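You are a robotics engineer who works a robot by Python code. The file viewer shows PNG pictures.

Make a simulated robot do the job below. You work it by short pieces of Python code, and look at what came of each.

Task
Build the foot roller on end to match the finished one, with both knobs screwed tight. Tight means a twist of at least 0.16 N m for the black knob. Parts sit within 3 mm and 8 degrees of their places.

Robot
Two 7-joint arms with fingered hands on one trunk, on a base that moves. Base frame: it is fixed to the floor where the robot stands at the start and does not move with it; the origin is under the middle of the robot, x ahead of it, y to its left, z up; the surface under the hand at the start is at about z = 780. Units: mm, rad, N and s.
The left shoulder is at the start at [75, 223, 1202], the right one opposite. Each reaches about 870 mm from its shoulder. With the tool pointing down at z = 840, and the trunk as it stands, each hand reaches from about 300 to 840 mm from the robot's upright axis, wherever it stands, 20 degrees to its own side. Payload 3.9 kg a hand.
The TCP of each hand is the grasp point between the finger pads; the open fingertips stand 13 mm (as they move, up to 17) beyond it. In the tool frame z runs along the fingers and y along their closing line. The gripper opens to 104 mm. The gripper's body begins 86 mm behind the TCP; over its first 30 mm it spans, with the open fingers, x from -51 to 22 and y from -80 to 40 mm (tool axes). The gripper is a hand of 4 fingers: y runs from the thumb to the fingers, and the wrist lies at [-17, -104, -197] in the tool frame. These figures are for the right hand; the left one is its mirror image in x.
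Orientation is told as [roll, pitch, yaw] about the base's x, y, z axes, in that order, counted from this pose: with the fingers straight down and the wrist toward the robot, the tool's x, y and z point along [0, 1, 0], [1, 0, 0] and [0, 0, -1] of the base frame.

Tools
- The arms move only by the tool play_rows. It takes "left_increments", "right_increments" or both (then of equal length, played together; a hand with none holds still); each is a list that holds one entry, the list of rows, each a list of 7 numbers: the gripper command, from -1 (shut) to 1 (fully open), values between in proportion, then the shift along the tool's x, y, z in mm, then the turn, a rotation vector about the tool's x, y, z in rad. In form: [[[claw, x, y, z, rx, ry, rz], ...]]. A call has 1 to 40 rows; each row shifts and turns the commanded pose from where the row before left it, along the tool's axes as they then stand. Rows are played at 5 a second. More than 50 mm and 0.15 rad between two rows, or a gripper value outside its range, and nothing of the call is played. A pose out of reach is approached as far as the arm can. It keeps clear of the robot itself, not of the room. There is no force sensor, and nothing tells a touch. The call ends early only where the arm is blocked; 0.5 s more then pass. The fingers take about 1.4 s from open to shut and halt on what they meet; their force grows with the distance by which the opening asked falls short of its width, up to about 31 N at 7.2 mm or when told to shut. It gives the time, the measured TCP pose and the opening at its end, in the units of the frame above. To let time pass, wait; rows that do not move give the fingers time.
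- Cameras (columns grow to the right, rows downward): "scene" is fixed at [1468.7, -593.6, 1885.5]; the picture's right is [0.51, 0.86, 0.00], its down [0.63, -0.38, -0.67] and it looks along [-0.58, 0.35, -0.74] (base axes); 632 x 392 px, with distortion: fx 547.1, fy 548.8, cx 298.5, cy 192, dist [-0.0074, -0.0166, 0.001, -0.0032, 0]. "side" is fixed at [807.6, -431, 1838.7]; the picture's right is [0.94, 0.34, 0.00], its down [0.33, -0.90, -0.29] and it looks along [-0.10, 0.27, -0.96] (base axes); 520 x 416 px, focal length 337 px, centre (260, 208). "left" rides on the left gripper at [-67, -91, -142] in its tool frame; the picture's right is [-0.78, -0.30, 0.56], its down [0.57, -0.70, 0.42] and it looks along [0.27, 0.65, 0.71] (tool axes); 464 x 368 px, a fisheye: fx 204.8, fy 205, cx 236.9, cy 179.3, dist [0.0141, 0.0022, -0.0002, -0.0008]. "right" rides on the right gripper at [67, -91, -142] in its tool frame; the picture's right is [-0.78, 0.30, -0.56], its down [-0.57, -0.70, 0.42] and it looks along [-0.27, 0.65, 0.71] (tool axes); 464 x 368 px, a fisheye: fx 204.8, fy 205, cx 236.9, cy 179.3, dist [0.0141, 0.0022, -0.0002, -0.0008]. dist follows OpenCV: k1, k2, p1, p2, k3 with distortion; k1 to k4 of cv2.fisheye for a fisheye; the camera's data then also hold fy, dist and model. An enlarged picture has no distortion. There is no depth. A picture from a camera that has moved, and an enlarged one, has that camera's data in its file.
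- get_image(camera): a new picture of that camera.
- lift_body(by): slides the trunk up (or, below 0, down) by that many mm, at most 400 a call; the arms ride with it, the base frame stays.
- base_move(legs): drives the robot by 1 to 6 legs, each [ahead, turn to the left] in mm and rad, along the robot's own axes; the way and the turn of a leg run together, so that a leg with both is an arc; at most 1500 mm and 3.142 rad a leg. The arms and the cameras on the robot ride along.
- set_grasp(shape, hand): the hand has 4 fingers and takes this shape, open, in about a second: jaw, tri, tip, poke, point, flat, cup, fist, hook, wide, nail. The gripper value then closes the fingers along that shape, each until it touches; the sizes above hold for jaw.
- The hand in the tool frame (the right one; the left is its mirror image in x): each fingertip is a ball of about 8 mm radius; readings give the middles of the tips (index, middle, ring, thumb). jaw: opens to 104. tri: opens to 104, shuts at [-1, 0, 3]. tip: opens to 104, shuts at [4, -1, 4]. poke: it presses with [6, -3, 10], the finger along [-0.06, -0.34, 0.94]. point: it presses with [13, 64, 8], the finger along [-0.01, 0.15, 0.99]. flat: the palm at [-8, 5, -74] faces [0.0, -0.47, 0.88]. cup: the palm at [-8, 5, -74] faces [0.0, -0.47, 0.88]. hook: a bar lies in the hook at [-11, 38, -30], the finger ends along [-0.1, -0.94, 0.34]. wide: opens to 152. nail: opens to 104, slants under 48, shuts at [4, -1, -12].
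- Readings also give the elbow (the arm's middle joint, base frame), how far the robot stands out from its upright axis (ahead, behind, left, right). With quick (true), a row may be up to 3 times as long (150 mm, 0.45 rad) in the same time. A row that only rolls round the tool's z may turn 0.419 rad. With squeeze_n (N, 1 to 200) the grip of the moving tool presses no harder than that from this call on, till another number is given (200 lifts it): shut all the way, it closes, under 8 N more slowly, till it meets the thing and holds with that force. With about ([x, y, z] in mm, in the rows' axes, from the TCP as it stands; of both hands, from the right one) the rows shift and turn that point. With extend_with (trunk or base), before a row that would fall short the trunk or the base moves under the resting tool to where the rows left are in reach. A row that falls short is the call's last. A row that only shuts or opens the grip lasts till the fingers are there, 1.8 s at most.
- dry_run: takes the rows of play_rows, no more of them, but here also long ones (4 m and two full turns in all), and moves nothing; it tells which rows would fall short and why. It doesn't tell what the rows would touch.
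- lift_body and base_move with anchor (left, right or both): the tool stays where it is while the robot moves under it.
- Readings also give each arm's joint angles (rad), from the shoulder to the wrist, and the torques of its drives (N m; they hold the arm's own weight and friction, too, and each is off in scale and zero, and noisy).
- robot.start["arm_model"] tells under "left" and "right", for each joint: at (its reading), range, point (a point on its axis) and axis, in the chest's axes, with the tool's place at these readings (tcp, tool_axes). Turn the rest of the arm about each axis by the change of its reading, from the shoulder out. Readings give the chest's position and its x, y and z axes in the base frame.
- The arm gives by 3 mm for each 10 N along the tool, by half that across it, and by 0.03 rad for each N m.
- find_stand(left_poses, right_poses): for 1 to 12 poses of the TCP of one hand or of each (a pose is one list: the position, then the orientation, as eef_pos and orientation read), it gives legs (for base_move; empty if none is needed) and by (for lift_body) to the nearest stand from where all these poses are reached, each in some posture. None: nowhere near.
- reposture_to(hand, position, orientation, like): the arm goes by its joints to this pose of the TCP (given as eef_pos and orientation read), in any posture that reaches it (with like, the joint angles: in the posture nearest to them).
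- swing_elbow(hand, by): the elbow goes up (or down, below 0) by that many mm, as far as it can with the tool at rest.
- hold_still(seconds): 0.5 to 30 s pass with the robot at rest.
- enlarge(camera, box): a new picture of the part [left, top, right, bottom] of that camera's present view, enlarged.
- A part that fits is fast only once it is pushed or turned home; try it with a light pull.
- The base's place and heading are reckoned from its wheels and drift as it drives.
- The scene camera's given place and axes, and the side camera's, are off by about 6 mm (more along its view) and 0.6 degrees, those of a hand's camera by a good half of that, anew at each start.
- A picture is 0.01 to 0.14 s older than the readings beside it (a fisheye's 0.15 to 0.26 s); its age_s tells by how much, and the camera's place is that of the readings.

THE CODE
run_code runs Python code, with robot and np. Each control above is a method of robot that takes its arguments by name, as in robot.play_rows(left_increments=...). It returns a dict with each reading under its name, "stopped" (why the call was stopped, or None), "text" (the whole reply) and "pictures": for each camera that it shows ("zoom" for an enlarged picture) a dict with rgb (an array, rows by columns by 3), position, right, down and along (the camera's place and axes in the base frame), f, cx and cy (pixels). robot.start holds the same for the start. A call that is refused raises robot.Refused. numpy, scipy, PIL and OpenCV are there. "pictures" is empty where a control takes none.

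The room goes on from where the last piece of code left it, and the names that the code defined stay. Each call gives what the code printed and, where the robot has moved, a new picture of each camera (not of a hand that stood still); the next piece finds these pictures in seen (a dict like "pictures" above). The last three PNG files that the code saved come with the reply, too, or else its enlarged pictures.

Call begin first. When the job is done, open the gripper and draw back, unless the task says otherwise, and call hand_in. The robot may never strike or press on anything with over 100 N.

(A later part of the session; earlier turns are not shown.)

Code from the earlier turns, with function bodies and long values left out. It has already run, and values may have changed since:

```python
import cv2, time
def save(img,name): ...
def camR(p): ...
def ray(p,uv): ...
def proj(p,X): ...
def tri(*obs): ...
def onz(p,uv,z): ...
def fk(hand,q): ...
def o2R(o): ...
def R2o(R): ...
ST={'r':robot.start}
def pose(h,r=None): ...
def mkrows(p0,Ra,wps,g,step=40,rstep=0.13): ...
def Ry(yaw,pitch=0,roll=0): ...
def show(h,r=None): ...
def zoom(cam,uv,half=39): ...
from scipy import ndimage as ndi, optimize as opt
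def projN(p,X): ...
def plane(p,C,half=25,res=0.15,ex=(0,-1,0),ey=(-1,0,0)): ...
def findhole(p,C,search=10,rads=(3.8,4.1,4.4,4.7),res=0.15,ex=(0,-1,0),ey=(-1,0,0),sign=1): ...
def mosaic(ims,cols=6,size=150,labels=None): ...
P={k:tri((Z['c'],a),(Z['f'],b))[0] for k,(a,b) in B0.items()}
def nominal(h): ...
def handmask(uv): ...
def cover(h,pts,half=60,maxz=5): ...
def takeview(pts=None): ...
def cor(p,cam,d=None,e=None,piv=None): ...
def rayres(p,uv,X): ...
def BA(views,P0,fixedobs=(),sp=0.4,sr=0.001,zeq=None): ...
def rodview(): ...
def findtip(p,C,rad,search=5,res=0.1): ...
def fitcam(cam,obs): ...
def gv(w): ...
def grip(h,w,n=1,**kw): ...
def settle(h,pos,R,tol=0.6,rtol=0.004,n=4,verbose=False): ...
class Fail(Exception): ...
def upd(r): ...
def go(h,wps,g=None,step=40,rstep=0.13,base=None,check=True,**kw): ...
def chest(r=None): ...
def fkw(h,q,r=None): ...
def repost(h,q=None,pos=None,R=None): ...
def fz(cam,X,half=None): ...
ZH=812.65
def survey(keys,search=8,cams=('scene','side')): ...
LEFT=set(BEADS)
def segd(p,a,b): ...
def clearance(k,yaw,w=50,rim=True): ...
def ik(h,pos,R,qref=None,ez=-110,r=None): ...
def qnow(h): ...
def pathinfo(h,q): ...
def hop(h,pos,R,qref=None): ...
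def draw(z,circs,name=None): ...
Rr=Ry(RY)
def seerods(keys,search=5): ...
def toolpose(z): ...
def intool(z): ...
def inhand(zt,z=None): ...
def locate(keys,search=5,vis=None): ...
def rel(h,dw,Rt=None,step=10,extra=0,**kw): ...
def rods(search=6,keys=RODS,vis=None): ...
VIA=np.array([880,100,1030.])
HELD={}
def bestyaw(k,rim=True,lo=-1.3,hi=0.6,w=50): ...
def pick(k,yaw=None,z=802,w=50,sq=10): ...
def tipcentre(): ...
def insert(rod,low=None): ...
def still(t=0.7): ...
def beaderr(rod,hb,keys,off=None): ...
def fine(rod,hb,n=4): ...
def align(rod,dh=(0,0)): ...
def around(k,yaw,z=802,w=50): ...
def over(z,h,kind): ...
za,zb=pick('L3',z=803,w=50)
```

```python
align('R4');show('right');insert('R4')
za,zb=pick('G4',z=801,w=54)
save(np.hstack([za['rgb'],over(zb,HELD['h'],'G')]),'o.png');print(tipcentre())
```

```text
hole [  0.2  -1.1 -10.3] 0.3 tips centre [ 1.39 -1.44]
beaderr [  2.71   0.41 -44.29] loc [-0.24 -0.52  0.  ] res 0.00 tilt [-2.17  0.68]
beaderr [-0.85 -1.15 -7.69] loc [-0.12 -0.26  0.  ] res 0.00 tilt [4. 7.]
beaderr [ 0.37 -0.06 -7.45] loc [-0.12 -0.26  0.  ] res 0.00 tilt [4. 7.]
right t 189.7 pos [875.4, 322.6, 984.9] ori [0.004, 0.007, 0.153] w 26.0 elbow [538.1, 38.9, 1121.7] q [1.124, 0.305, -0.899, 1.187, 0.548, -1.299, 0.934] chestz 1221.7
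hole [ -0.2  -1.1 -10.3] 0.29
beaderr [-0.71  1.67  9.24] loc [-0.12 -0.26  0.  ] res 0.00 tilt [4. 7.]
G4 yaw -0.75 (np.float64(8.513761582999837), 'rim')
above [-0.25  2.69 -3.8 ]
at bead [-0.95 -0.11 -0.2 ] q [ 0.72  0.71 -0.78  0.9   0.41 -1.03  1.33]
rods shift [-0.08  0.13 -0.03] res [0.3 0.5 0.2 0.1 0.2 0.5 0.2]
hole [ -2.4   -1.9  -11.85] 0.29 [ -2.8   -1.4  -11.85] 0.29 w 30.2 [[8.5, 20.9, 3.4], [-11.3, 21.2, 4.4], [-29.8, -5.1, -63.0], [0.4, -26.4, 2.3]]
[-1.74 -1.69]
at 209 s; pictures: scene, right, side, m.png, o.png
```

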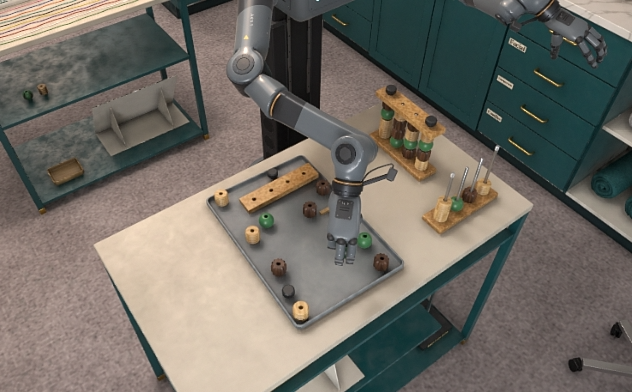

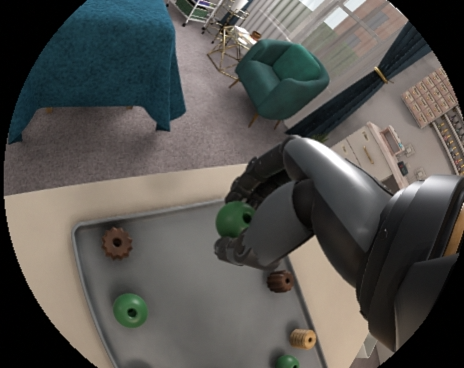

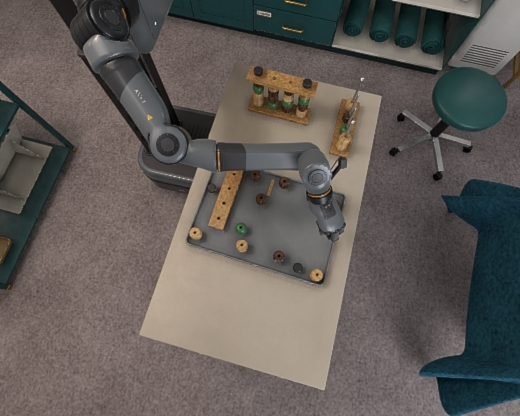

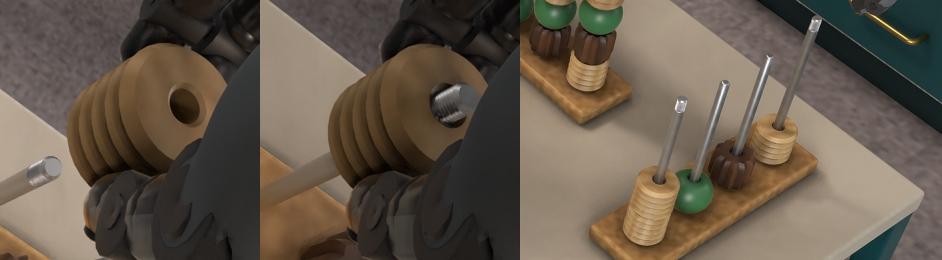

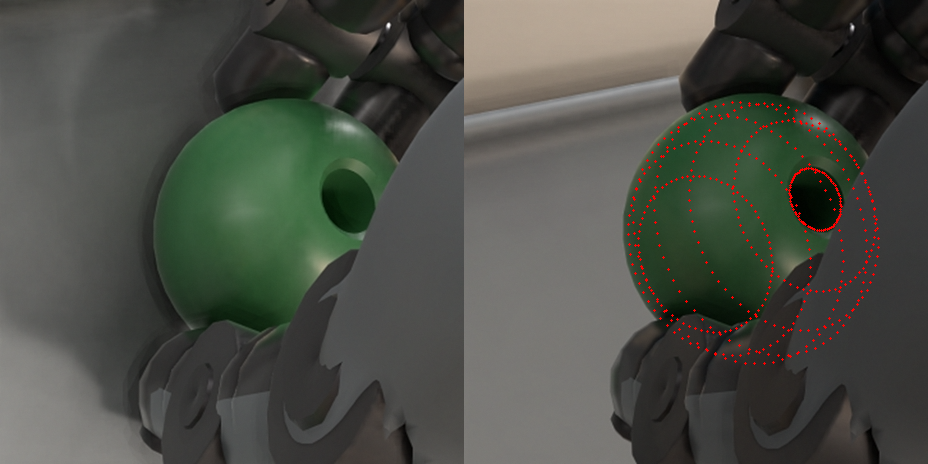

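```python
def pk(k,**kw):
    za,zb=pick(k,**kw)
    save(np.hstack([cv2.resize(za['rgb'],(300,300),interpolation=cv2.INTER_AREA),cv2.resize(over(zb,HELD['h'],k[0]),(300,300),interpolation=cv2.INTER_AREA)]),'o.png');print(tipcentre())
align('R3');insert('R3')
pk('D2',z=802,w=52)
```

```text
hole [ -2.8   -1.1  -11.85] 0.29 tips centre [-2.64 -1.91]
beaderr [  1.91  -0.01 -45.39] loc [-0.77 -0.53  0.11] res 0.12 tilt [-0.51  1.19]
beaderr [-2.   -1.22 -7.23] loc [-0.86 -0.15 -0.01] res 0.00 tilt [ 4.94 -3.38]
beaderr [-0.85 -0.32 -5.85] loc [ 0.3  -0.36  0.  ] res 0.00 tilt [ 6.3  -3.36]
hole [ -2.8   -0.8  -11.85] 0.28
beaderr [-0.32  0.77  6.8 ] loc [0.64 0.27 0.01] res 0.00 tilt [ 5.66 -2.83]
D2 yaw -0.25 (np.float64(13.267976483782391), 'stick')
above [ 1.11 -0.51 -1.  ]
at bead [0.91 0.69 0.4 ] q [-0.18  0.78 -0.23  1.94  0.22 -1.05  0.87]
rods shift [-0.08  0.22  0.06] res [0.3 0.7 0.2 0.2 0.1 0.2 0.3 0.3]
hole [ -1.4   -2.4  -10.44] 0.3 [ -1.5   -1.1  -10.44] 0.31 w 27.3 [[8.8, 21.5, 3.6], [-11.5, 20.3, 4.2], [-30.2, -5.4, -64.1], [-0.9, -25.7, 3.0]]
[-0.04 -1.28]
at 235 s; pictures: scene, right, side, m.png, o.png
```

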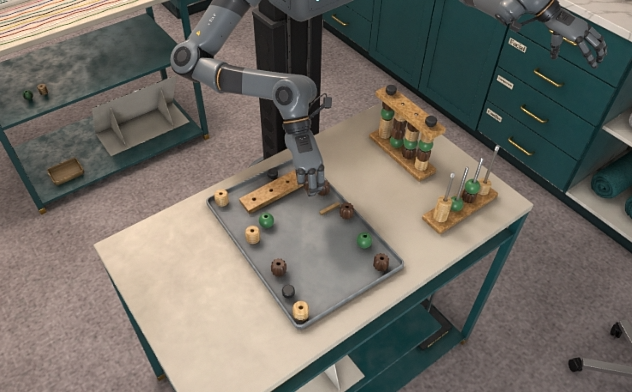

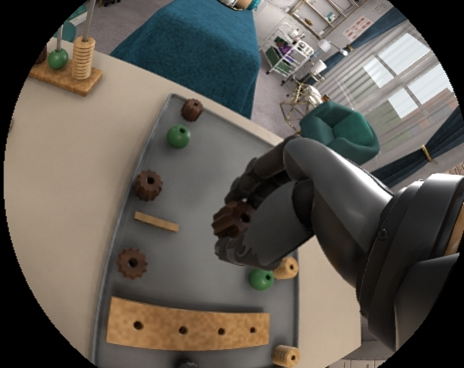

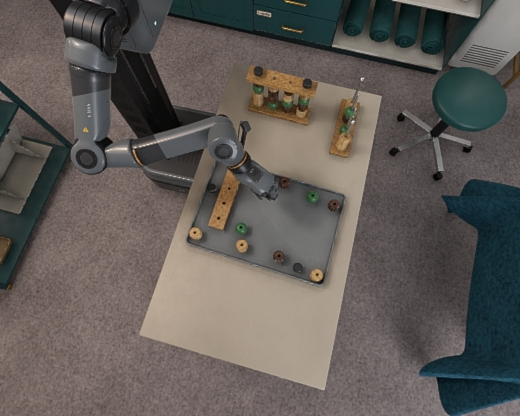

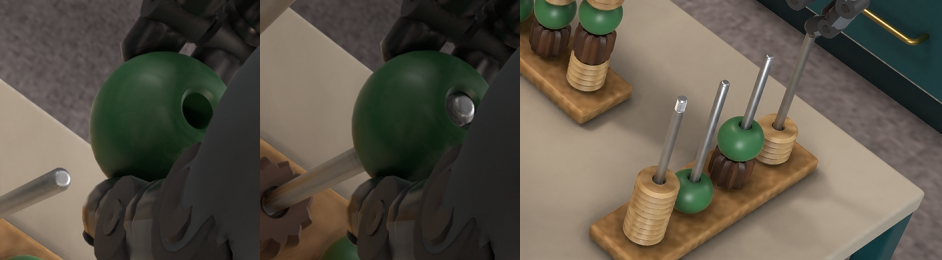

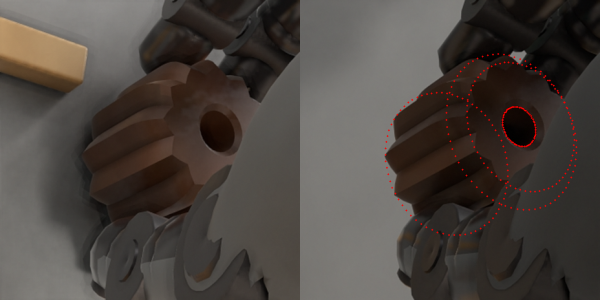

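```python
align('R2');insert('R2')
pk('G3',z=801,w=54)
for k in sorted(LEFT): bestyaw(k); bestyaw(k,rim=False)
```

```text
hole [ -0.9   -0.8  -10.44] 0.35 tips centre [-0.97 -1.56]
beaderr [ -0.52  -0.33 -45.69] loc [ 0.51 -0.49  0.13] res 0.18 tilt [-1.03  0.06]
beaderr [-0.81 -0.45 -6.58] loc [-0.42  0.46  0.11] res 0.06 tilt [-0.84 -0.65]
hole [ -1.3   -1.1  -10.44] 0.32
beaderr [0.83 0.1  7.97] loc [ 1.01 -0.31 -0.07] res 0.10 tilt [-0.71 -0.53]
G3 yaw -0.65 (np.float64(7.987161250731077), 'D6')
above [-1.35  0.27 -2.  ]
at bead [ 0.95 -0.43  0.7 ] q [ 0.54  0.75 -0.76  1.36  0.28 -1.24  1.46]
rods shift [-0.29  0.17  0.03] res [0.3 0.7 0.2 0.5 0.2 0.2 0.4 0.3]
hole [ -0.9   -0.3  -11.63] 0.25 [ -0.6   -0.2  -11.63] 0.29 w 31.1 [[9.1, 22.8, 4.3], [-10.4, 22.3, 3.8], [-29.7, -4.5, -63.5], [-0.2, -25.1, 3.1]]
[-0.06 -0.27]
D1 yaw -0.5 (np.float64(-1.4729762402196336), 'board')
D1 yaw -0.75 (np.float64(9.25004636086285), 'board')
D3 yaw -0.3 (np.float64(0.9257071080470567), 'rim')
D3 yaw -0.5 (np.float64(8.048537937244507), 'stick')
D5 yaw 0.6 (np.float64(9.85808407055174), 'K2')
D5 yaw -0.9 (np.float64(9.21718989555157), 'K2')
D6 yaw -1.3 (np.float64(3.642586413334513), 'rim')
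D6 yaw -0.1 (np.float64(97.90268795263214), 'D3')
G1 yaw 0.6 (np.float64(2.5843968505736665), 'board')
G1 yaw 0.6 (np.float64(2.5843968505736665), 'board')
L1 yaw 0.0 (np.float64(1.8085235184600776), 'rim')
L1 yaw -0.8 (np.float64(41.02506602551807), 'board')
L2 yaw -0.35 (np.float64(8.78808842194556), 'G1')
L2 yaw -0.35 (np.float64(8.78808842194556), 'G1')
L6 yaw -1.3 (np.float64(-2.9661772277375187), 'rim')
L6 yaw -0.7 (np.float64(9.749988301550275), 'K2')
at 258 s; pictures: scene, right, side, m.png, o.png
```

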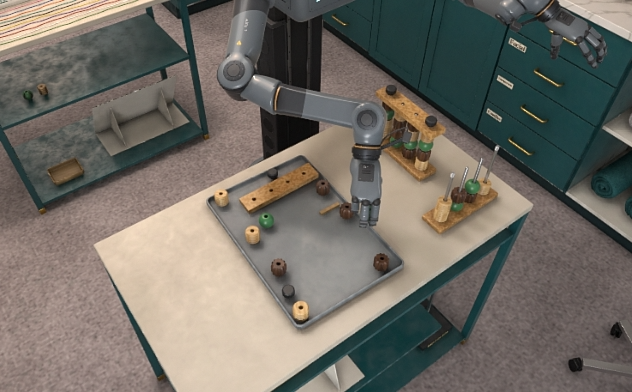

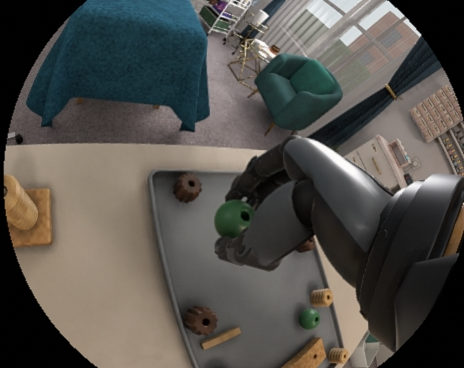

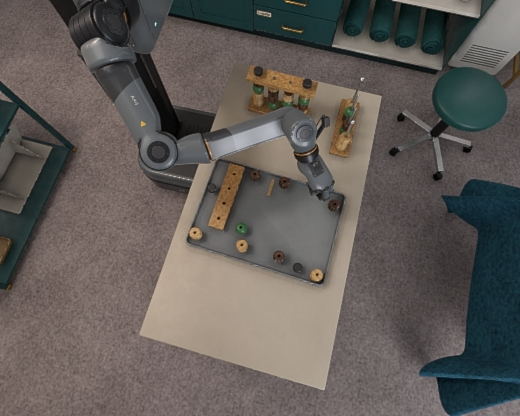

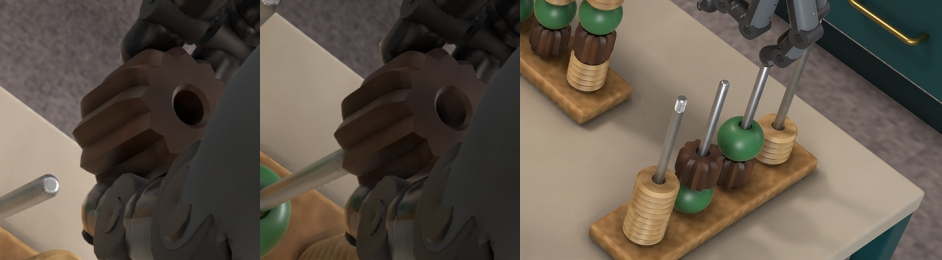

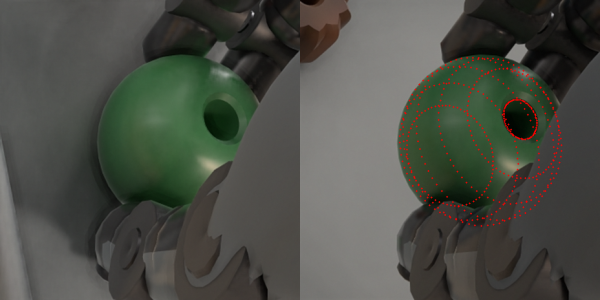

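```python
align('R1');insert('R1')
pk('L2',z=803,w=50)
```

```text
hole [ -0.6   -0.4  -11.63] 0.31 tips centre [-0.06 -0.27]
beaderr [  0.7    1.01 -44.63] loc [-0.78 -0.82 -0.1 ] res 0.08 tilt [-2.48  2.66]
beaderr [-0.14 -1.17 -6.66] loc [ 0.61 -0.21  0.01] res 0.09 tilt [ 4.16 -2.22]
beaderr [ 0.61  0.23 -5.65] loc [-1.34 -0.21 -0.03] res 0.12 tilt [ 4.21 -2.09]
hole [ -0.6   -0.4  -11.63] 0.31
beaderr [ 1.29 -0.61  6.14] loc [-0.1   0.22  0.05] res 0.11 tilt [ 3.89 -2.68]
L2 yaw -0.35 (np.float64(8.78808842194556), 'G1')
above [ 1.05 -0.19 -0.5 ]
at bead [-1.65 -1.09  0.6 ] q [-0.23  0.79  0.1   1.71  0.49 -0.94  0.53]
rods shift [-0.29  0.18  0.15] res [0.3 0.6 0.5 0.5 0.2 0.1 0.4 0.3]
hole [-2.8  -1.4  -9.52] 0.25 [-3.4  -0.4  -9.52] 0.26 w 27.2 [[9.5, 20.3, 3.8], [-11.0, 21.4, 4.0], [-30.0, -6.0, -62.8], [-1.6, -24.6, 2.8]]
[-1.91 -0.7 ]
at 284 s; pictures: scene, right, side, m.png, o.png
```

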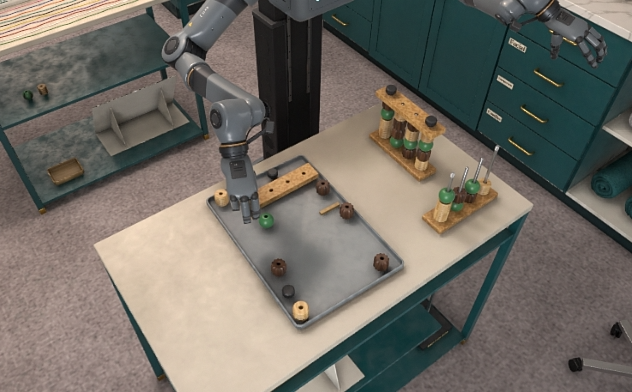

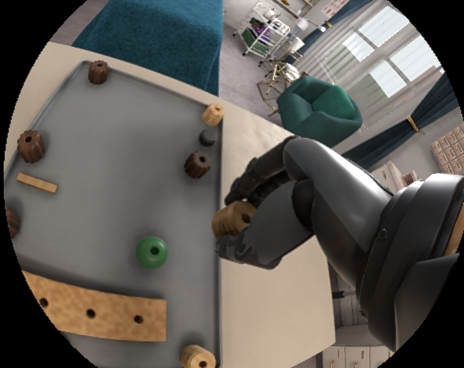

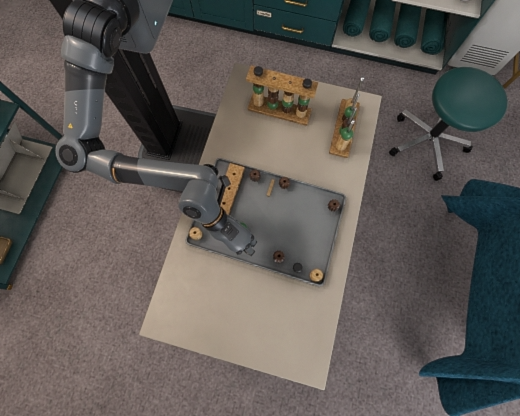

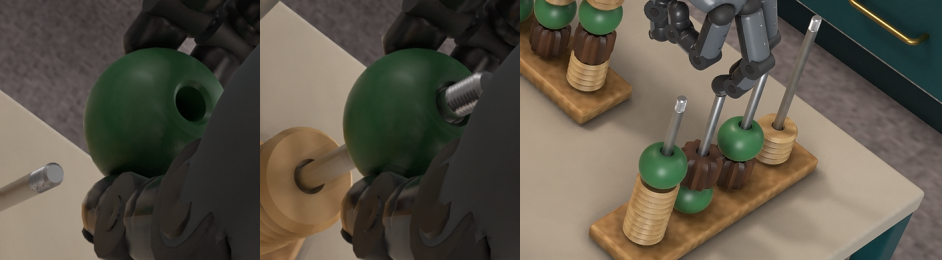

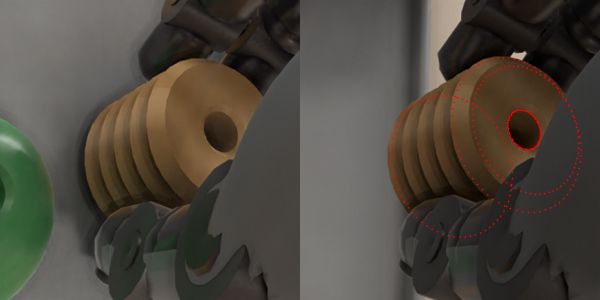

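```python
align('R3');insert('R3')
print([(y,clearance('D5',y,50)) for y in(-1.0,-0.9,-0.8,-0.7)])
pk('D5',yaw=-0.85,z=806,w=50)
```

```text
hole [-3.1  -0.4  -9.52] 0.3 tips centre [-2.07 -0.36]
beaderr [ -2.25  -0.89 -44.67] loc [-0.5  -0.43  0.1 ] res 0.10 tilt [ 0.8 -0.5]
beaderr [-1.85 -1.23 -7.83] loc [-0.54 -0.66 -0.01] res 0.00 tilt [1.57 0.39]
beaderr [ 0.11  0.5  -6.89] loc [ 0.11 -0.38  0.  ] res 0.00 tilt [-0.02  0.28]
hole [-3.1  -0.2  -9.52] 0.29
beaderr [0.49 0.41 8.43] loc [0.04 0.38 0.  ] res 0.00 tilt [0.7  0.49]
[(-1.0, (np.float64(-0.4447578627339084), 'rim')), (-0.9, (np.float64(0.4280241913520406), 'rim')), (-0.8, (np.float64(1.632458786568213), 'rim')), (-0.7, (np.float64(1.7775226105662831), 'K2'))]
above [0.34 1.65 1.1 ]
at bead [1.24 0.55 0.3 ] q [ 0.28  0.79 -0.25  1.25  0.26 -1.12  1.16]
rods shift [-0.38  0.09  0.08] res [0.2 0.5 0.3 0.4 0.1 0.1 0.5 0.2]
hole [-0.7  -2.3  -6.76] 0.34 [-0.9  -0.4  -6.76] 0.34 w 30.0 [[9.5, 22.1, 4.5], [-10.1, 21.0, 2.5], [-30.1, -5.1, -63.1], [-0.1, -24.7, 2.8]]
[ 0.94 -0.53]
at 311 s; pictures: scene, right, side, m.png, o.png
```

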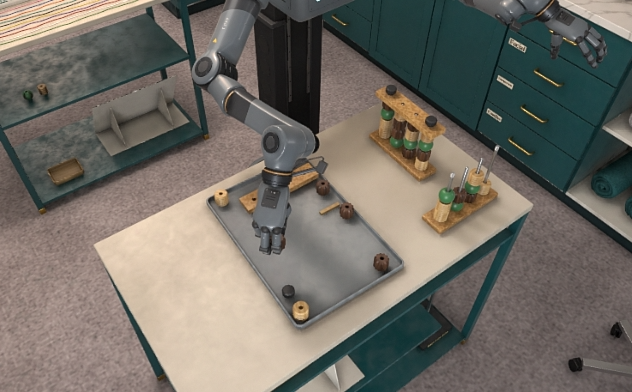

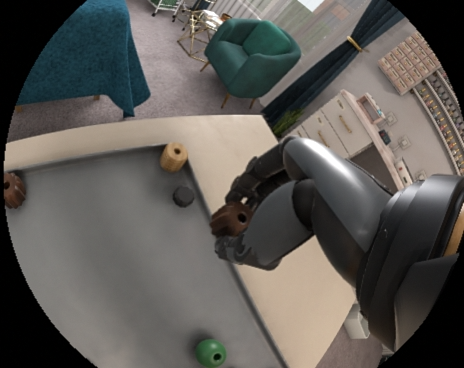

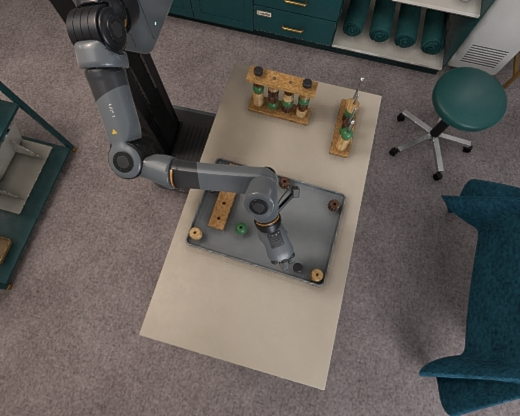

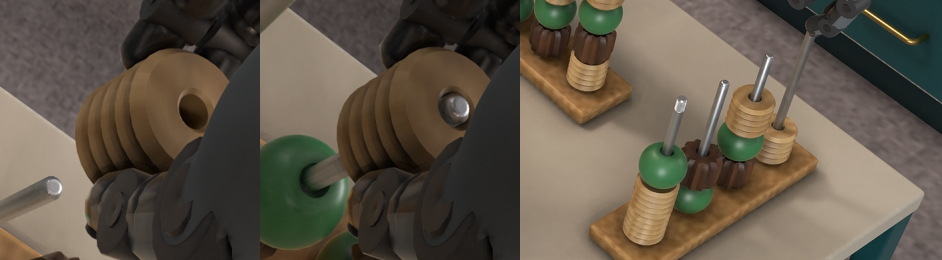

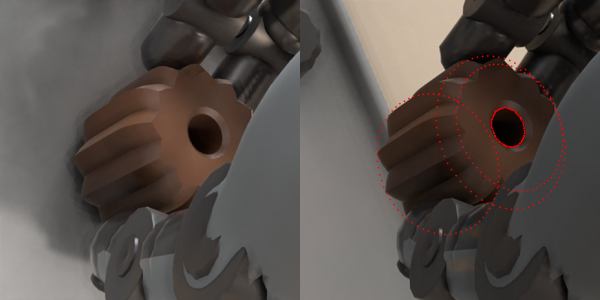

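```python
align('R4');insert('R4')
print([(round(y,1),clearance('G1',y,54)[0].round(0)) for y in np.arange(-1.4,0.3,0.2)])
pk('G1',z=801,w=54)
```

```text
hole [-0.8  -0.3  -6.76] 0.36 tips centre [ 0.92 -0.21]
beaderr [  1.74  -0.98 -45.17] loc [-0.28 -0.55  0.  ] res 0.00 tilt [ 0.12 -5.24]
beaderr [-1.09  0.84 -6.24] loc [-0.14 -0.28  0.  ] res 0.00 tilt [-2. -1.]
beaderr [-0.13  0.1  -5.75] loc [-0.14 -0.28  0.  ] res 0.00 tilt [-2. -1.]
hole [-0.4   0.1  -6.76] 0.36
beaderr [ 0.07 -1.49  6.77] loc [-0.14 -0.28  0.  ] res 0.00 tilt [-2. -1.]
[(np.float64(-1.4), np.float64(36.0)), (np.float64(-1.2), np.float64(26.0)), (np.float64(-1.0), np.float64(17.0)), (np.float64(-0.8), np.float64(9.0)), (np.float64(-0.6), np.float64(3.0)), (np.float64(-0.4), np.float64(-2.0)), (np.float64(-0.2), np.float64(-6.0)), (np.float64(-0.0), np.float64(-7.0)), (np.float64(0.2), np.float64(-6.0))]
G1 yaw -0.8 (np.float64(9.245808751092753), 'board')
above [-1.82 -0.35 -0.3 ]
at bead [0.68 0.55 0.3 ] q [-0.24  0.77 -0.09  1.85  0.12 -1.22  1.24]
rods shift [-0.45  0.16  0.11] res [0.5 0.2 0.5 0.2 0.2 0.5 0.3]
hole [ -1.2   -2.2  -11.77] 0.26 [ -3.6   -0.7  -11.77] 0.23 w 28.9 [[8.4, 20.0, 4.4], [-12.3, 20.8, 4.7], [-30.3, -5.0, -64.4], [-0.3, -24.5, 3.1]]
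[-2.77 -0.92]
at 340 s; pictures: scene, right, side, m.png, o.png
```

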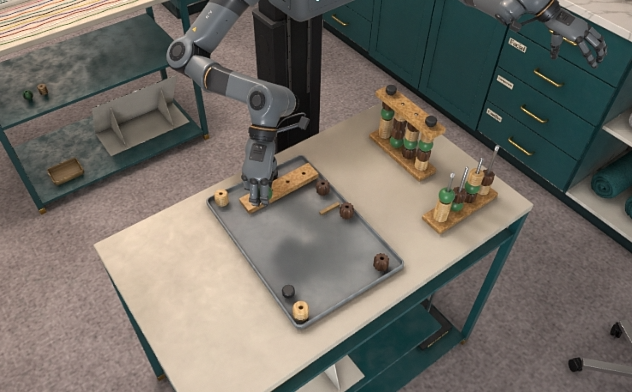

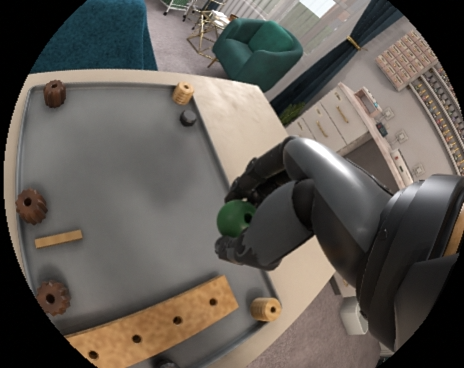

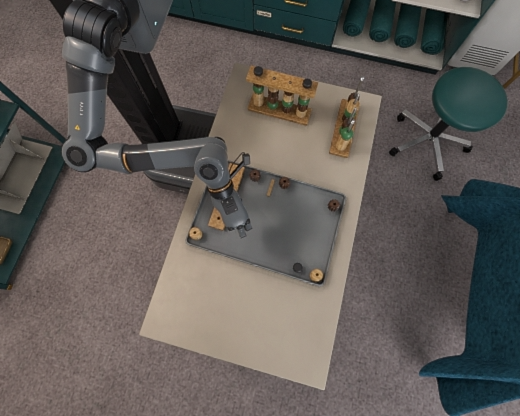

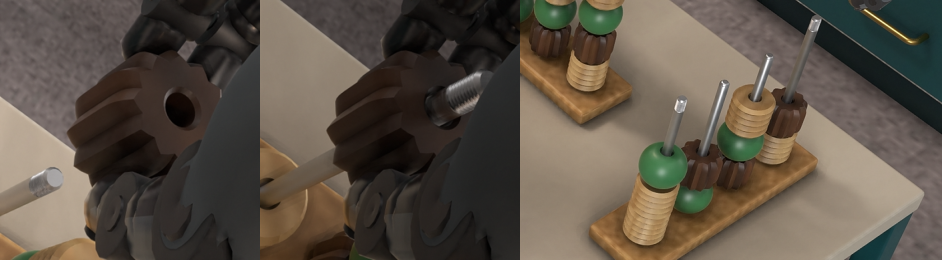

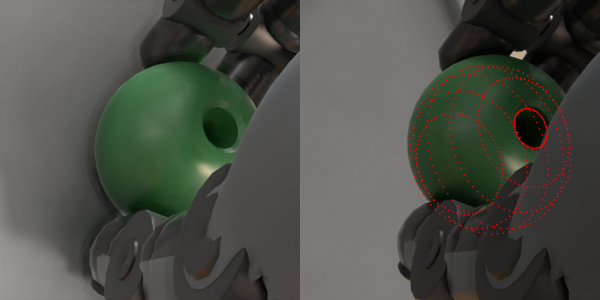

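```python
def greenfit(z,h,ax=None):
    zt_=intool(z); im=z['rgb'].astype(float); m=((im[...,1]-im[...,0])/(im.sum(2)+30)>0.05)
    m=ndi.binary_fill_holes(ndi.binary_opening(m,iterations=2)); lab,n=ndi.label(m)
    c0=np.array(h)+[0,0,15.3]; u0=proj(zt_,c0); m=lab==lab[int(u0[1]),int(u0[0])-40]
    cs=max(cv2.findContours(m.astype(np.uint8),cv2.RETR_EXTERNAL,cv2.CHAIN_APPROX_NONE)[0],key=len)[:,0].astype(float)
    ang=np.degrees(np.arctan2(-(cs[:,1]-u0[1]),cs[:,0]-u0[0]))%360; cs=cs[(ang>62)&(ang<212)][::4]
    D=np.array([ray(zt_,u)[1] for u in cs]); o=zt_['position']
    def f(x):
        a,c=(x[2],x[2]*0.9) if ax is None else ax
        s=np.array([a,a,c]); C=np.array([x[0],x[1],c0[2]]); d=D/s; d/=np.linalg.norm(d,axis=1)[:,None]
        return (np.linalg.norm(np.cross(d,(C-o)/s),axis=1)-1)*a
    s=opt.least_squares(f,[c0[0],c0[1],19.3],loss='soft_l1',f_scale=0.2)
    return s.x,np.abs(s.fun).mean()
for key in('z0','z1'):
    h=inhand(HELD['zt'],HELD[key])[0]; print(key,h,greenfit(HELD[key],h),greenfit(HELD[key],h,(19.5,17.5)))
still(0.5);h,f,z=inhand(HELD['zt']);print(h,greenfit(z,h),greenfit(z,h,(19.5,17.5)));save(np.hstack([over(HELD['z0'],inhand(HELD['zt'],HELD['z0'])[0],'G'),over(z,h,'G')]),'o.png')
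```

```text
z0 [ -1.2   -2.2  -11.77] (array([-3.37, -1.38, 21.62]), np.float64(0.7915785085740462)) (array([-0.9 , -1.64, 19.3 ]), np.float64(0.9802588851149941))
z1 [ -3.6   -0.7  -11.77] (array([-4.45,  1.19, 20.71]), np.float64(0.2002116751999337)) (array([-2.96,  1.5 , 19.3 ]), np.float64(0.4030438365202968))
[ -3.6   -0.8  -11.77] (array([-4.46,  1.17, 20.73]), np.float64(0.16815682614327085)) (array([-2.96,  1.47, 19.3 ]), np.float64(0.3801753610039087))
at 340 s; pictures: scene, side, o.png
```

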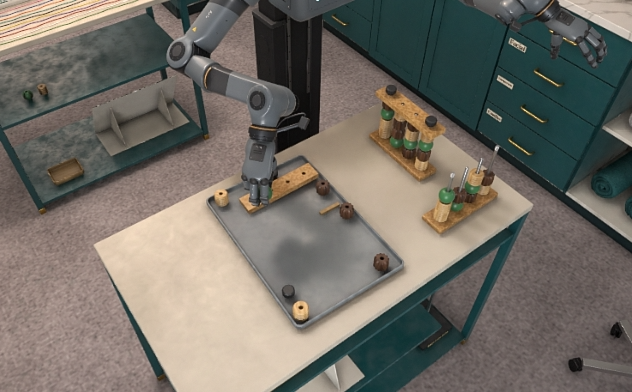

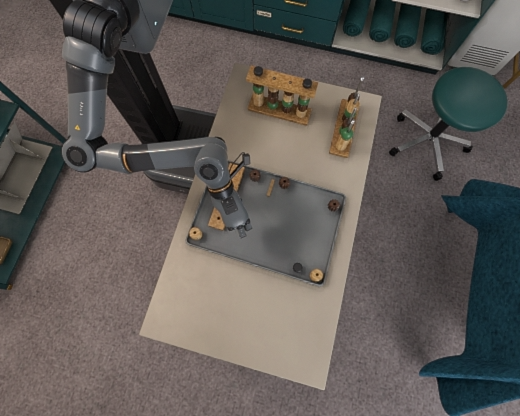

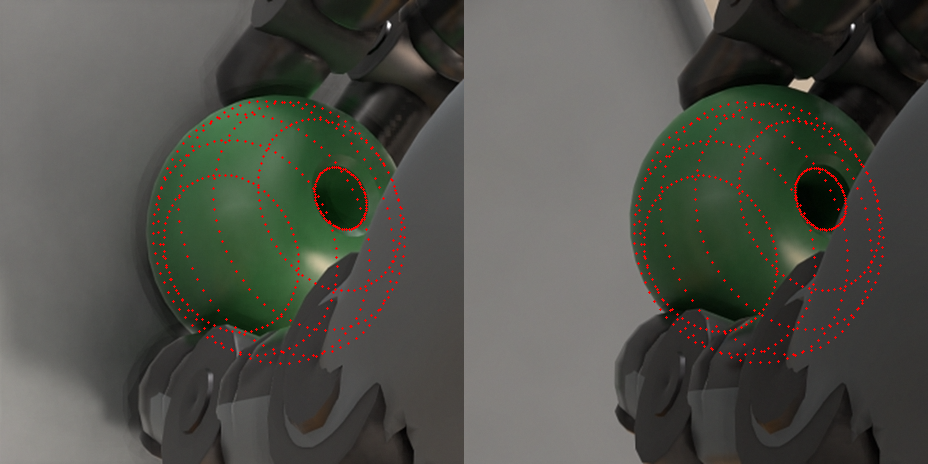

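```python
def pick(k,yaw=None,z=802,w=50,sq=10):
    p,R=pose('right')
    if p[1]>110: go('right',[([p[0],p[1],max(p[2],1010)],R),(VIA,Rr)])
    if yaw is None: yaw=bestyaw(k,w=w)
    T,R=around(k,yaw,z,w)
    try: rods()
    except Fail as ex: print(ex)
    return take(k,sq)
def take(k,sq=10):
    zo=cor(zoom('right',(228,222),36),'right')
    r=grip('right',0,squeeze_n=sq);still(1.5)
    za=cor(zoom('right',(228,222),36),'right')
    zt=-(ZH-(pose('right')[0][2]+toolpose(za)[0][2])/2)
    h0,f0,_=inhand(zt,za)
    p,R=pose('right');go('right',[(p+[0,0,8],R),(p+[0,0,16],R),(p+[0,0,100],R)],step=30)
    h1,f1,zb=inhand(zt)
    print('hole',h0,round(f0['score'],2),h1,round(f1['score'],2),'w',ST['r']['right_gripper_width'],ST['r']['right_fingertips'])
    HELD.update(k=k,zt=zt,zo=zo,z0=za,z1=zb,h=h1); LEFT.discard(k)
    return za,zb
R=Ry(-0.4)
hop('right',[750,-170,880],R);still(0.5)
go('right',[([750,-170,815],R)],step=20);still(0.5);p,_=pose('right')
go('right',[([p[0],p[1],801.3],R)],step=4);still(0.5);show('right')
grip('right',54,n=3);still(1.0)
z=cor(zoom('right',(228,222),36),'right');p,R=pose('right')
h,f,_=inhand(p[2]-ZH,z);print(h,f['score'],greenfit(z,h,(19.5,17.5)));save(over(z,h,'G'),'o.png')
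```

```text
right t 345.2 pos [750.9, -167.5, 800.8] ori [-0.001, 0.001, -0.404] w 28.9 elbow [303.7, -185.8, 1020.7] q [-0.009, 0.812, -0.22, 1.689, 0.29, -1.042, 0.909] chestz 1222.0
[ -1.6    2.6  -11.75] 0.3026366938806352 (array([-1.48,  2.3 , 19.3 ]), np.float64(0.09845913888088835))
at 348 s; pictures: scene, right, side, o.png
```

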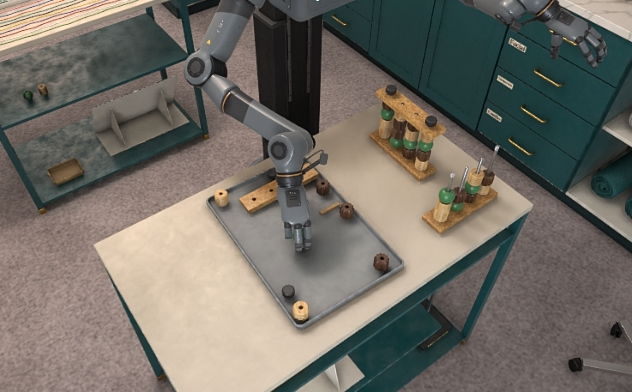

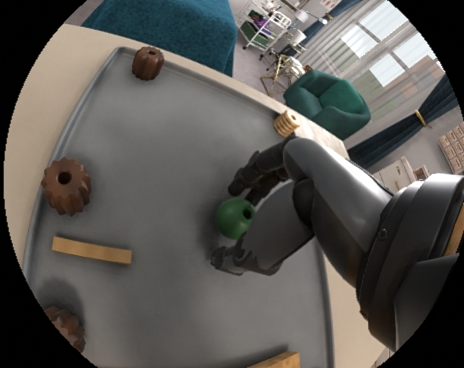

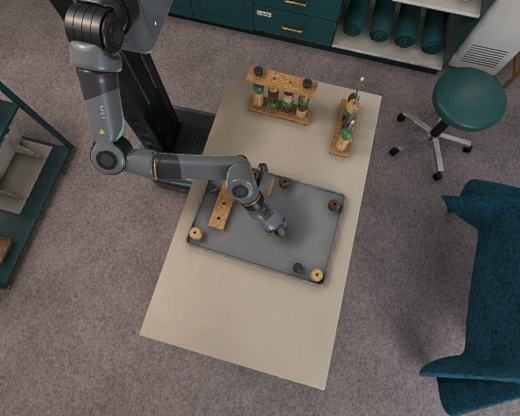

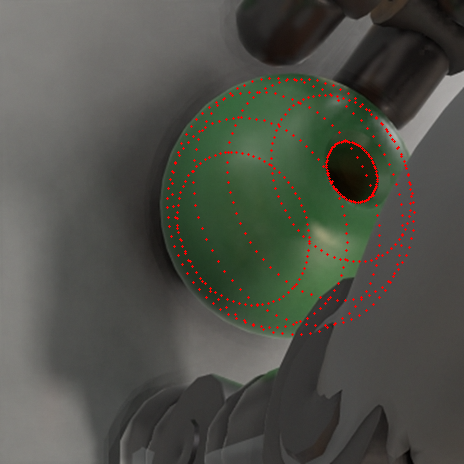

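```python
p,R=pose('right'); rel('right',R@[h[0]+1.2,h[1]+1.0,0]*0.8);still(0.6)
h,f,_=inhand(pose('right')[0][2]-ZH);print(h)
za,zb=take('G1');still(1.0)
h,f,z=inhand(HELD['zt']);print(h,greenfit(z,h,(19.5,17.5)));save(over(z,h,'G'),'o.png')
```

```text
[ -1.1   -0.9  -11.55]
hole [ -1.9   -1.9  -11.71] 0.28 [ -1.8   -1.8  -11.71] 0.28 w 28.7 [[9.1, 20.2, 3.8], [-11.1, 20.2, 4.1], [-30.4, -4.4, -65.3], [0.6, -27.5, 2.8]]
[ -1.8   -1.8  -11.71] (array([-1.34, -1.5 , 19.3 ]), np.float64(0.2461069683699131))
at 355 s; pictures: scene, right, side, o.png
```

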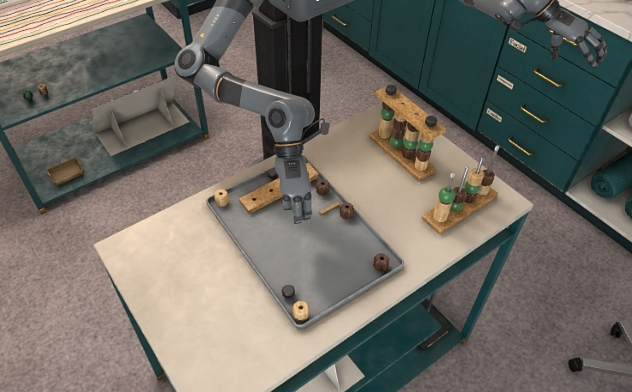

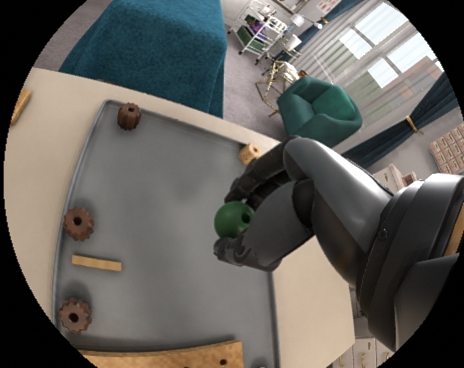

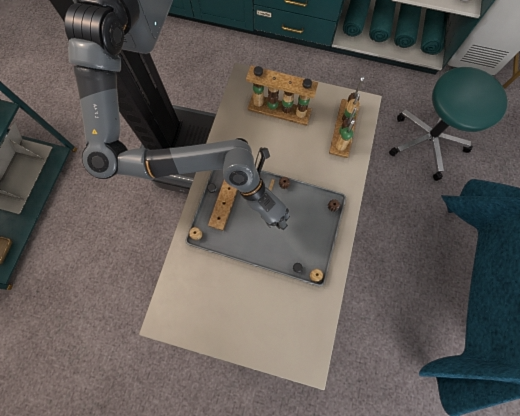

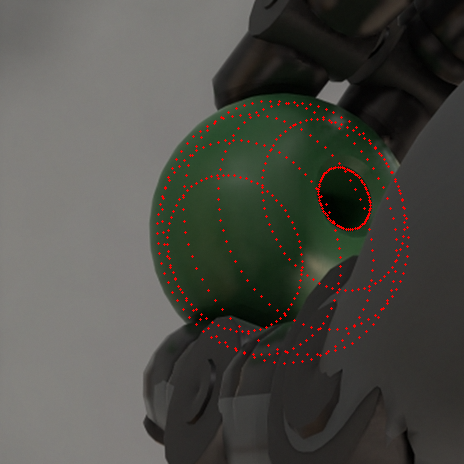

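```python
align('R4',dh=(0.5,0.9));insert('R4')
def around(k,yaw,z=802,w=50):
    R=Ry(yaw); b=P[k]; T=np.array([b[0],b[1],z])-R@[-1.2,-1.0,0]
    if abs(ST['r']['right_gripper_width']-w)>3: grip('right',w)
    hop('right',T+[0,0,85],R);still(0.5)
    go('right',[(T+[0,0,35],R)],step=25);still(0.5);p=pose('right')[0];print('above',T+[0,0,35]-p)
    go('right',[(T+[0,0,28],R),(T+[0,0,1],R)],step=10);still(0.6)
    for i in range(3):
        zz=cor(zoom('right',(228,222),36),'right'); pz=(pose('right')[0][2]+toolpose(zz)[0][2])/2
        h,f,_=inhand(pz-ZH,zz); e=R@[h[0]+1.2,h[1]+1.0,0]; e[2]=z-pz
        if f['score']<0.15: e=T-pose('right')[0]
        print('at bead',e,round(f['score'],2))
        if np.linalg.norm(e)<1.4 or i==2: break
        rel('right',0.8*e);still(0.6)
    return T,R
pk('D3',yaw=-0.4,z=806.5,w=50)
```

```text
hole [ -1.7   -1.6  -11.71] 0.31 tips centre [-1.   -1.54]
beaderr [  0.56  -1.31 -44.29] loc [ 0.49 -0.42  0.01] res 0.00 tilt [ 1.95 -0.5 ]
beaderr [-0.9   1.71 -6.79] loc [ 0.24 -0.21  0.  ] res 0.00 tilt [ 2. -1.]
beaderr [-0.23  0.85 -6.98] loc [ 0.24 -0.21  0.  ] res 0.00 tilt [2. 1.]
hole [ -2.1   -1.4  -11.71] 0.26
beaderr [-0.06 -0.23  8.96] loc [ 0.24 -0.21  0.  ] res 0.00 tilt [2. 1.]
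above [ 0.83 -0.47  0.2 ]
at bead [-1.67  0.92 -1.24] 0.33
at bead [ 0.44  0.79 -1.01] 0.32
rods shift [-0.4   0.12  0.19] res [0.3 0.4 0.6 0.2 0.1 0.1 0.4 0.2]
hole [-0.8 -0.5 -5.1] 0.31 [-0.9 -0.5 -5.1] 0.33 w 28.8 [[9.5, 22.3, 3.9], [-10.5, 20.7, 3.5], [-29.5, -5.0, -64.1], [-1.1, -25.0, 2.4]]
[ 1.28 -0.69]
at 382 s; pictures: scene, right, side, m.png, o.png
```

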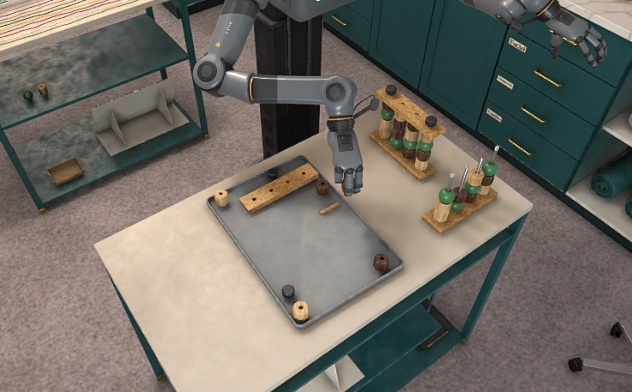

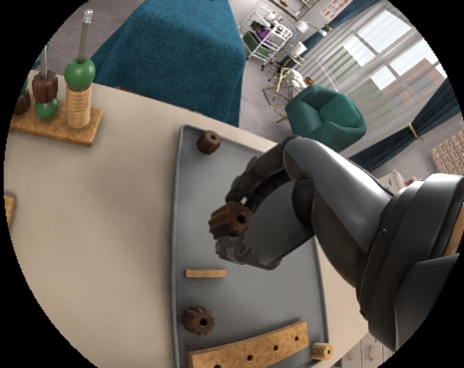

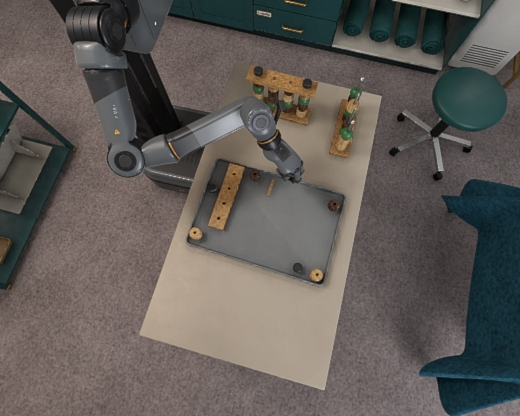

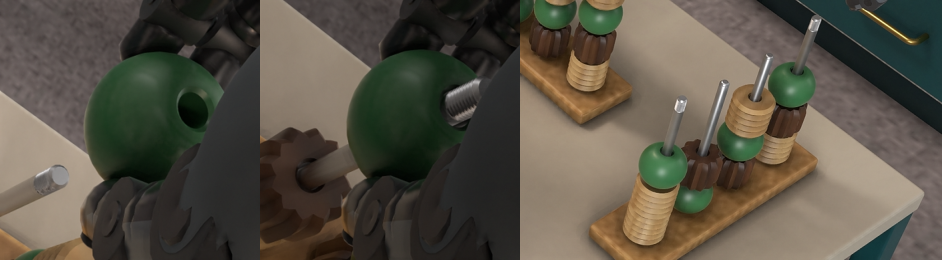

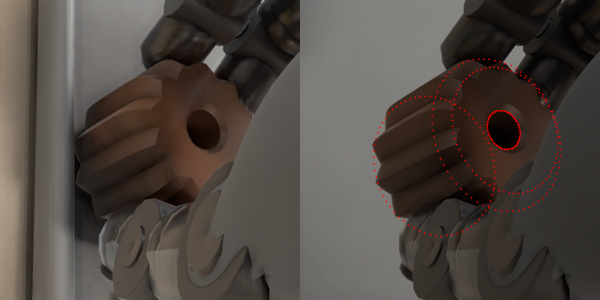

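```python
align('R2');insert('R2')
pk('D6',yaw=-0.2,z=806.5,w=50)
```

```text
hole [-0.6 -0.3 -5.1] 0.38 tips centre [ 1.22 -0.02]
beaderr [  0.63  -1.08 -47.27] loc [0.24 0.35 0.15] res 0.19 tilt [-3.73 -4.11]
beaderr [-0.06  0.78 -5.58] loc [ 1.35  0.8  -0.04] res 0.08 tilt [3.27 3.28]
hole [-0.6 -0.3 -5.1] 0.37
beaderr [0.53 0.78 7.37] loc [1.05 0.11 0.12] res 0.09 tilt [3.18 2.89]
above [ 1.03 -1.74 -0.1 ]
at bead [-1.48  2.24 -2.41] 0.33
at bead [-1.02  1.02 -1.61] 0.33
at bead [-0.08  0.63 -2.56] 0.33
rods shift [-0.39  0.14  0.13] res [0.2 0.4 0.4 0.2 0.  0.1 0.4 0.2]
hole [-3.2  -0.4  -7.99] 0.32 [-3.2  -0.3  -7.99] 0.33 w 28.8 [[8.7, 20.2, 3.9], [-10.5, 20.4, 3.5], [-30.1, -4.8, -63.7], [-0.3, -25.7, 3.4]]
[-1.13 -1.71]
at 408 s; pictures: scene, right, side, m.png, o.png
```

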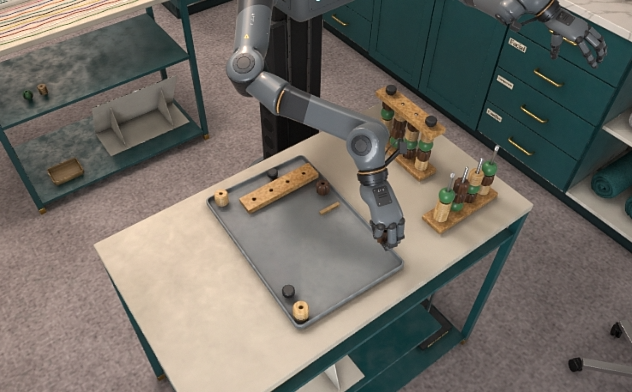

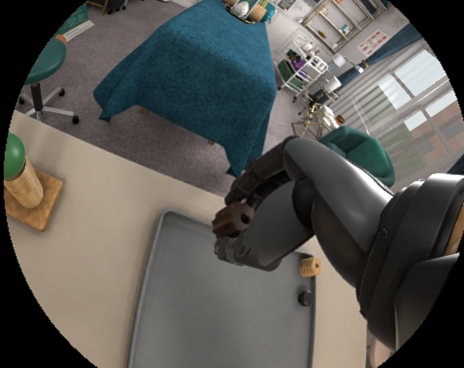

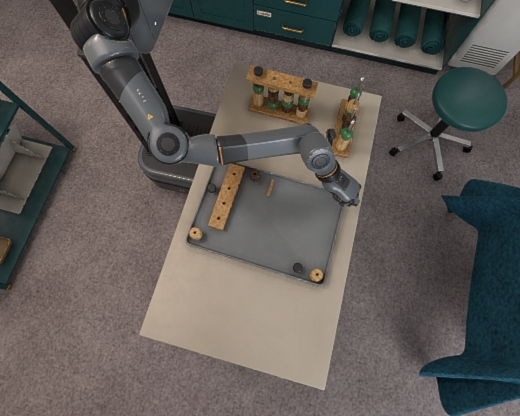

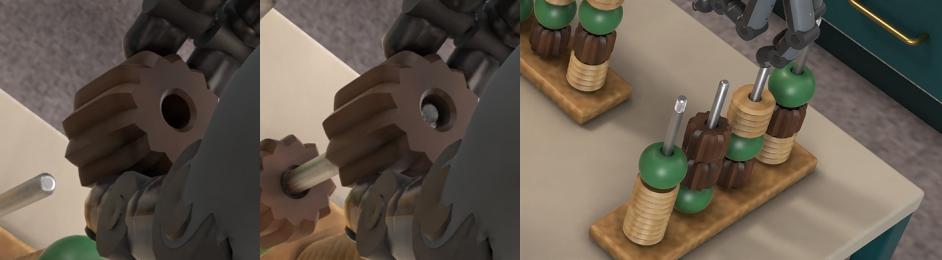

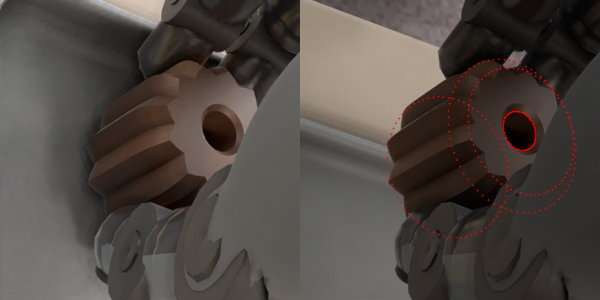

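```python
align('R3',dh=(0.5,-0.4));insert('R3')
print([(round(y,2),clearance('D1',y,48)[0].round(0),clearance('D1',y,48)[1]) for y in np.arange(-1.0,0.3,0.1)])
c,f_=fz('scene',[650,-30,795]),fz('side',[650,-30,795])
save(np.hstack([c['rgb'],f_['rgb'][:389]]),'o.png')
```

```text
hole [-2.6  -1.   -7.99] 0.34 tips centre [-1.13 -1.6 ]
beaderr [  1.26  -2.94 -44.81] loc [-0.39 -0.21  0.15] res 0.11 tilt [ 1.53 -1.64]
beaderr [-0.05  1.17 -9.94] loc [-1.    0.34 -0.01] res 0.00 tilt [ 2.29 -1.16]
beaderr [-0.01  0.9  -8.77] loc [-0.45  0.58 -0.01] res 0.00 tilt [ 2.25 -1.3 ]
hole [-2.8  -1.   -7.99] 0.34
beaderr [-0.86 -0.2   8.97] loc [ 0.47 -0.21  0.01] res 0.00 tilt [2.25 0.21]
[(np.float64(-1.0), np.float64(-9.0), 'rim'), (np.float64(-0.9), np.float64(-9.0), 'rim'), (np.float64(-0.8), np.float64(-7.0), 'rim'), (np.float64(-0.7), np.float64(-5.0), 'rim'), (np.float64(-0.6), np.float64(-2.0), 'rim'), (np.float64(-0.5), np.float64(-2.0), 'board'), (np.float64(-0.4), np.float64(-6.0), 'board'), (np.float64(-0.3), np.float64(-9.0), 'board'), (np.float64(-0.2), np.float64(-8.0), 'board'), (np.float64(-0.1), np.float64(-7.0), 'board'), (np.float64(-0.0), np.float64(-7.0), 'board'), (np.float64(0.1), np.float64(-7.0), 'board'), (np.float64(0.2), np.float64(-8.0), 'board')]
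at 421 s; pictures: scene, right, side, m.png, o.png
```

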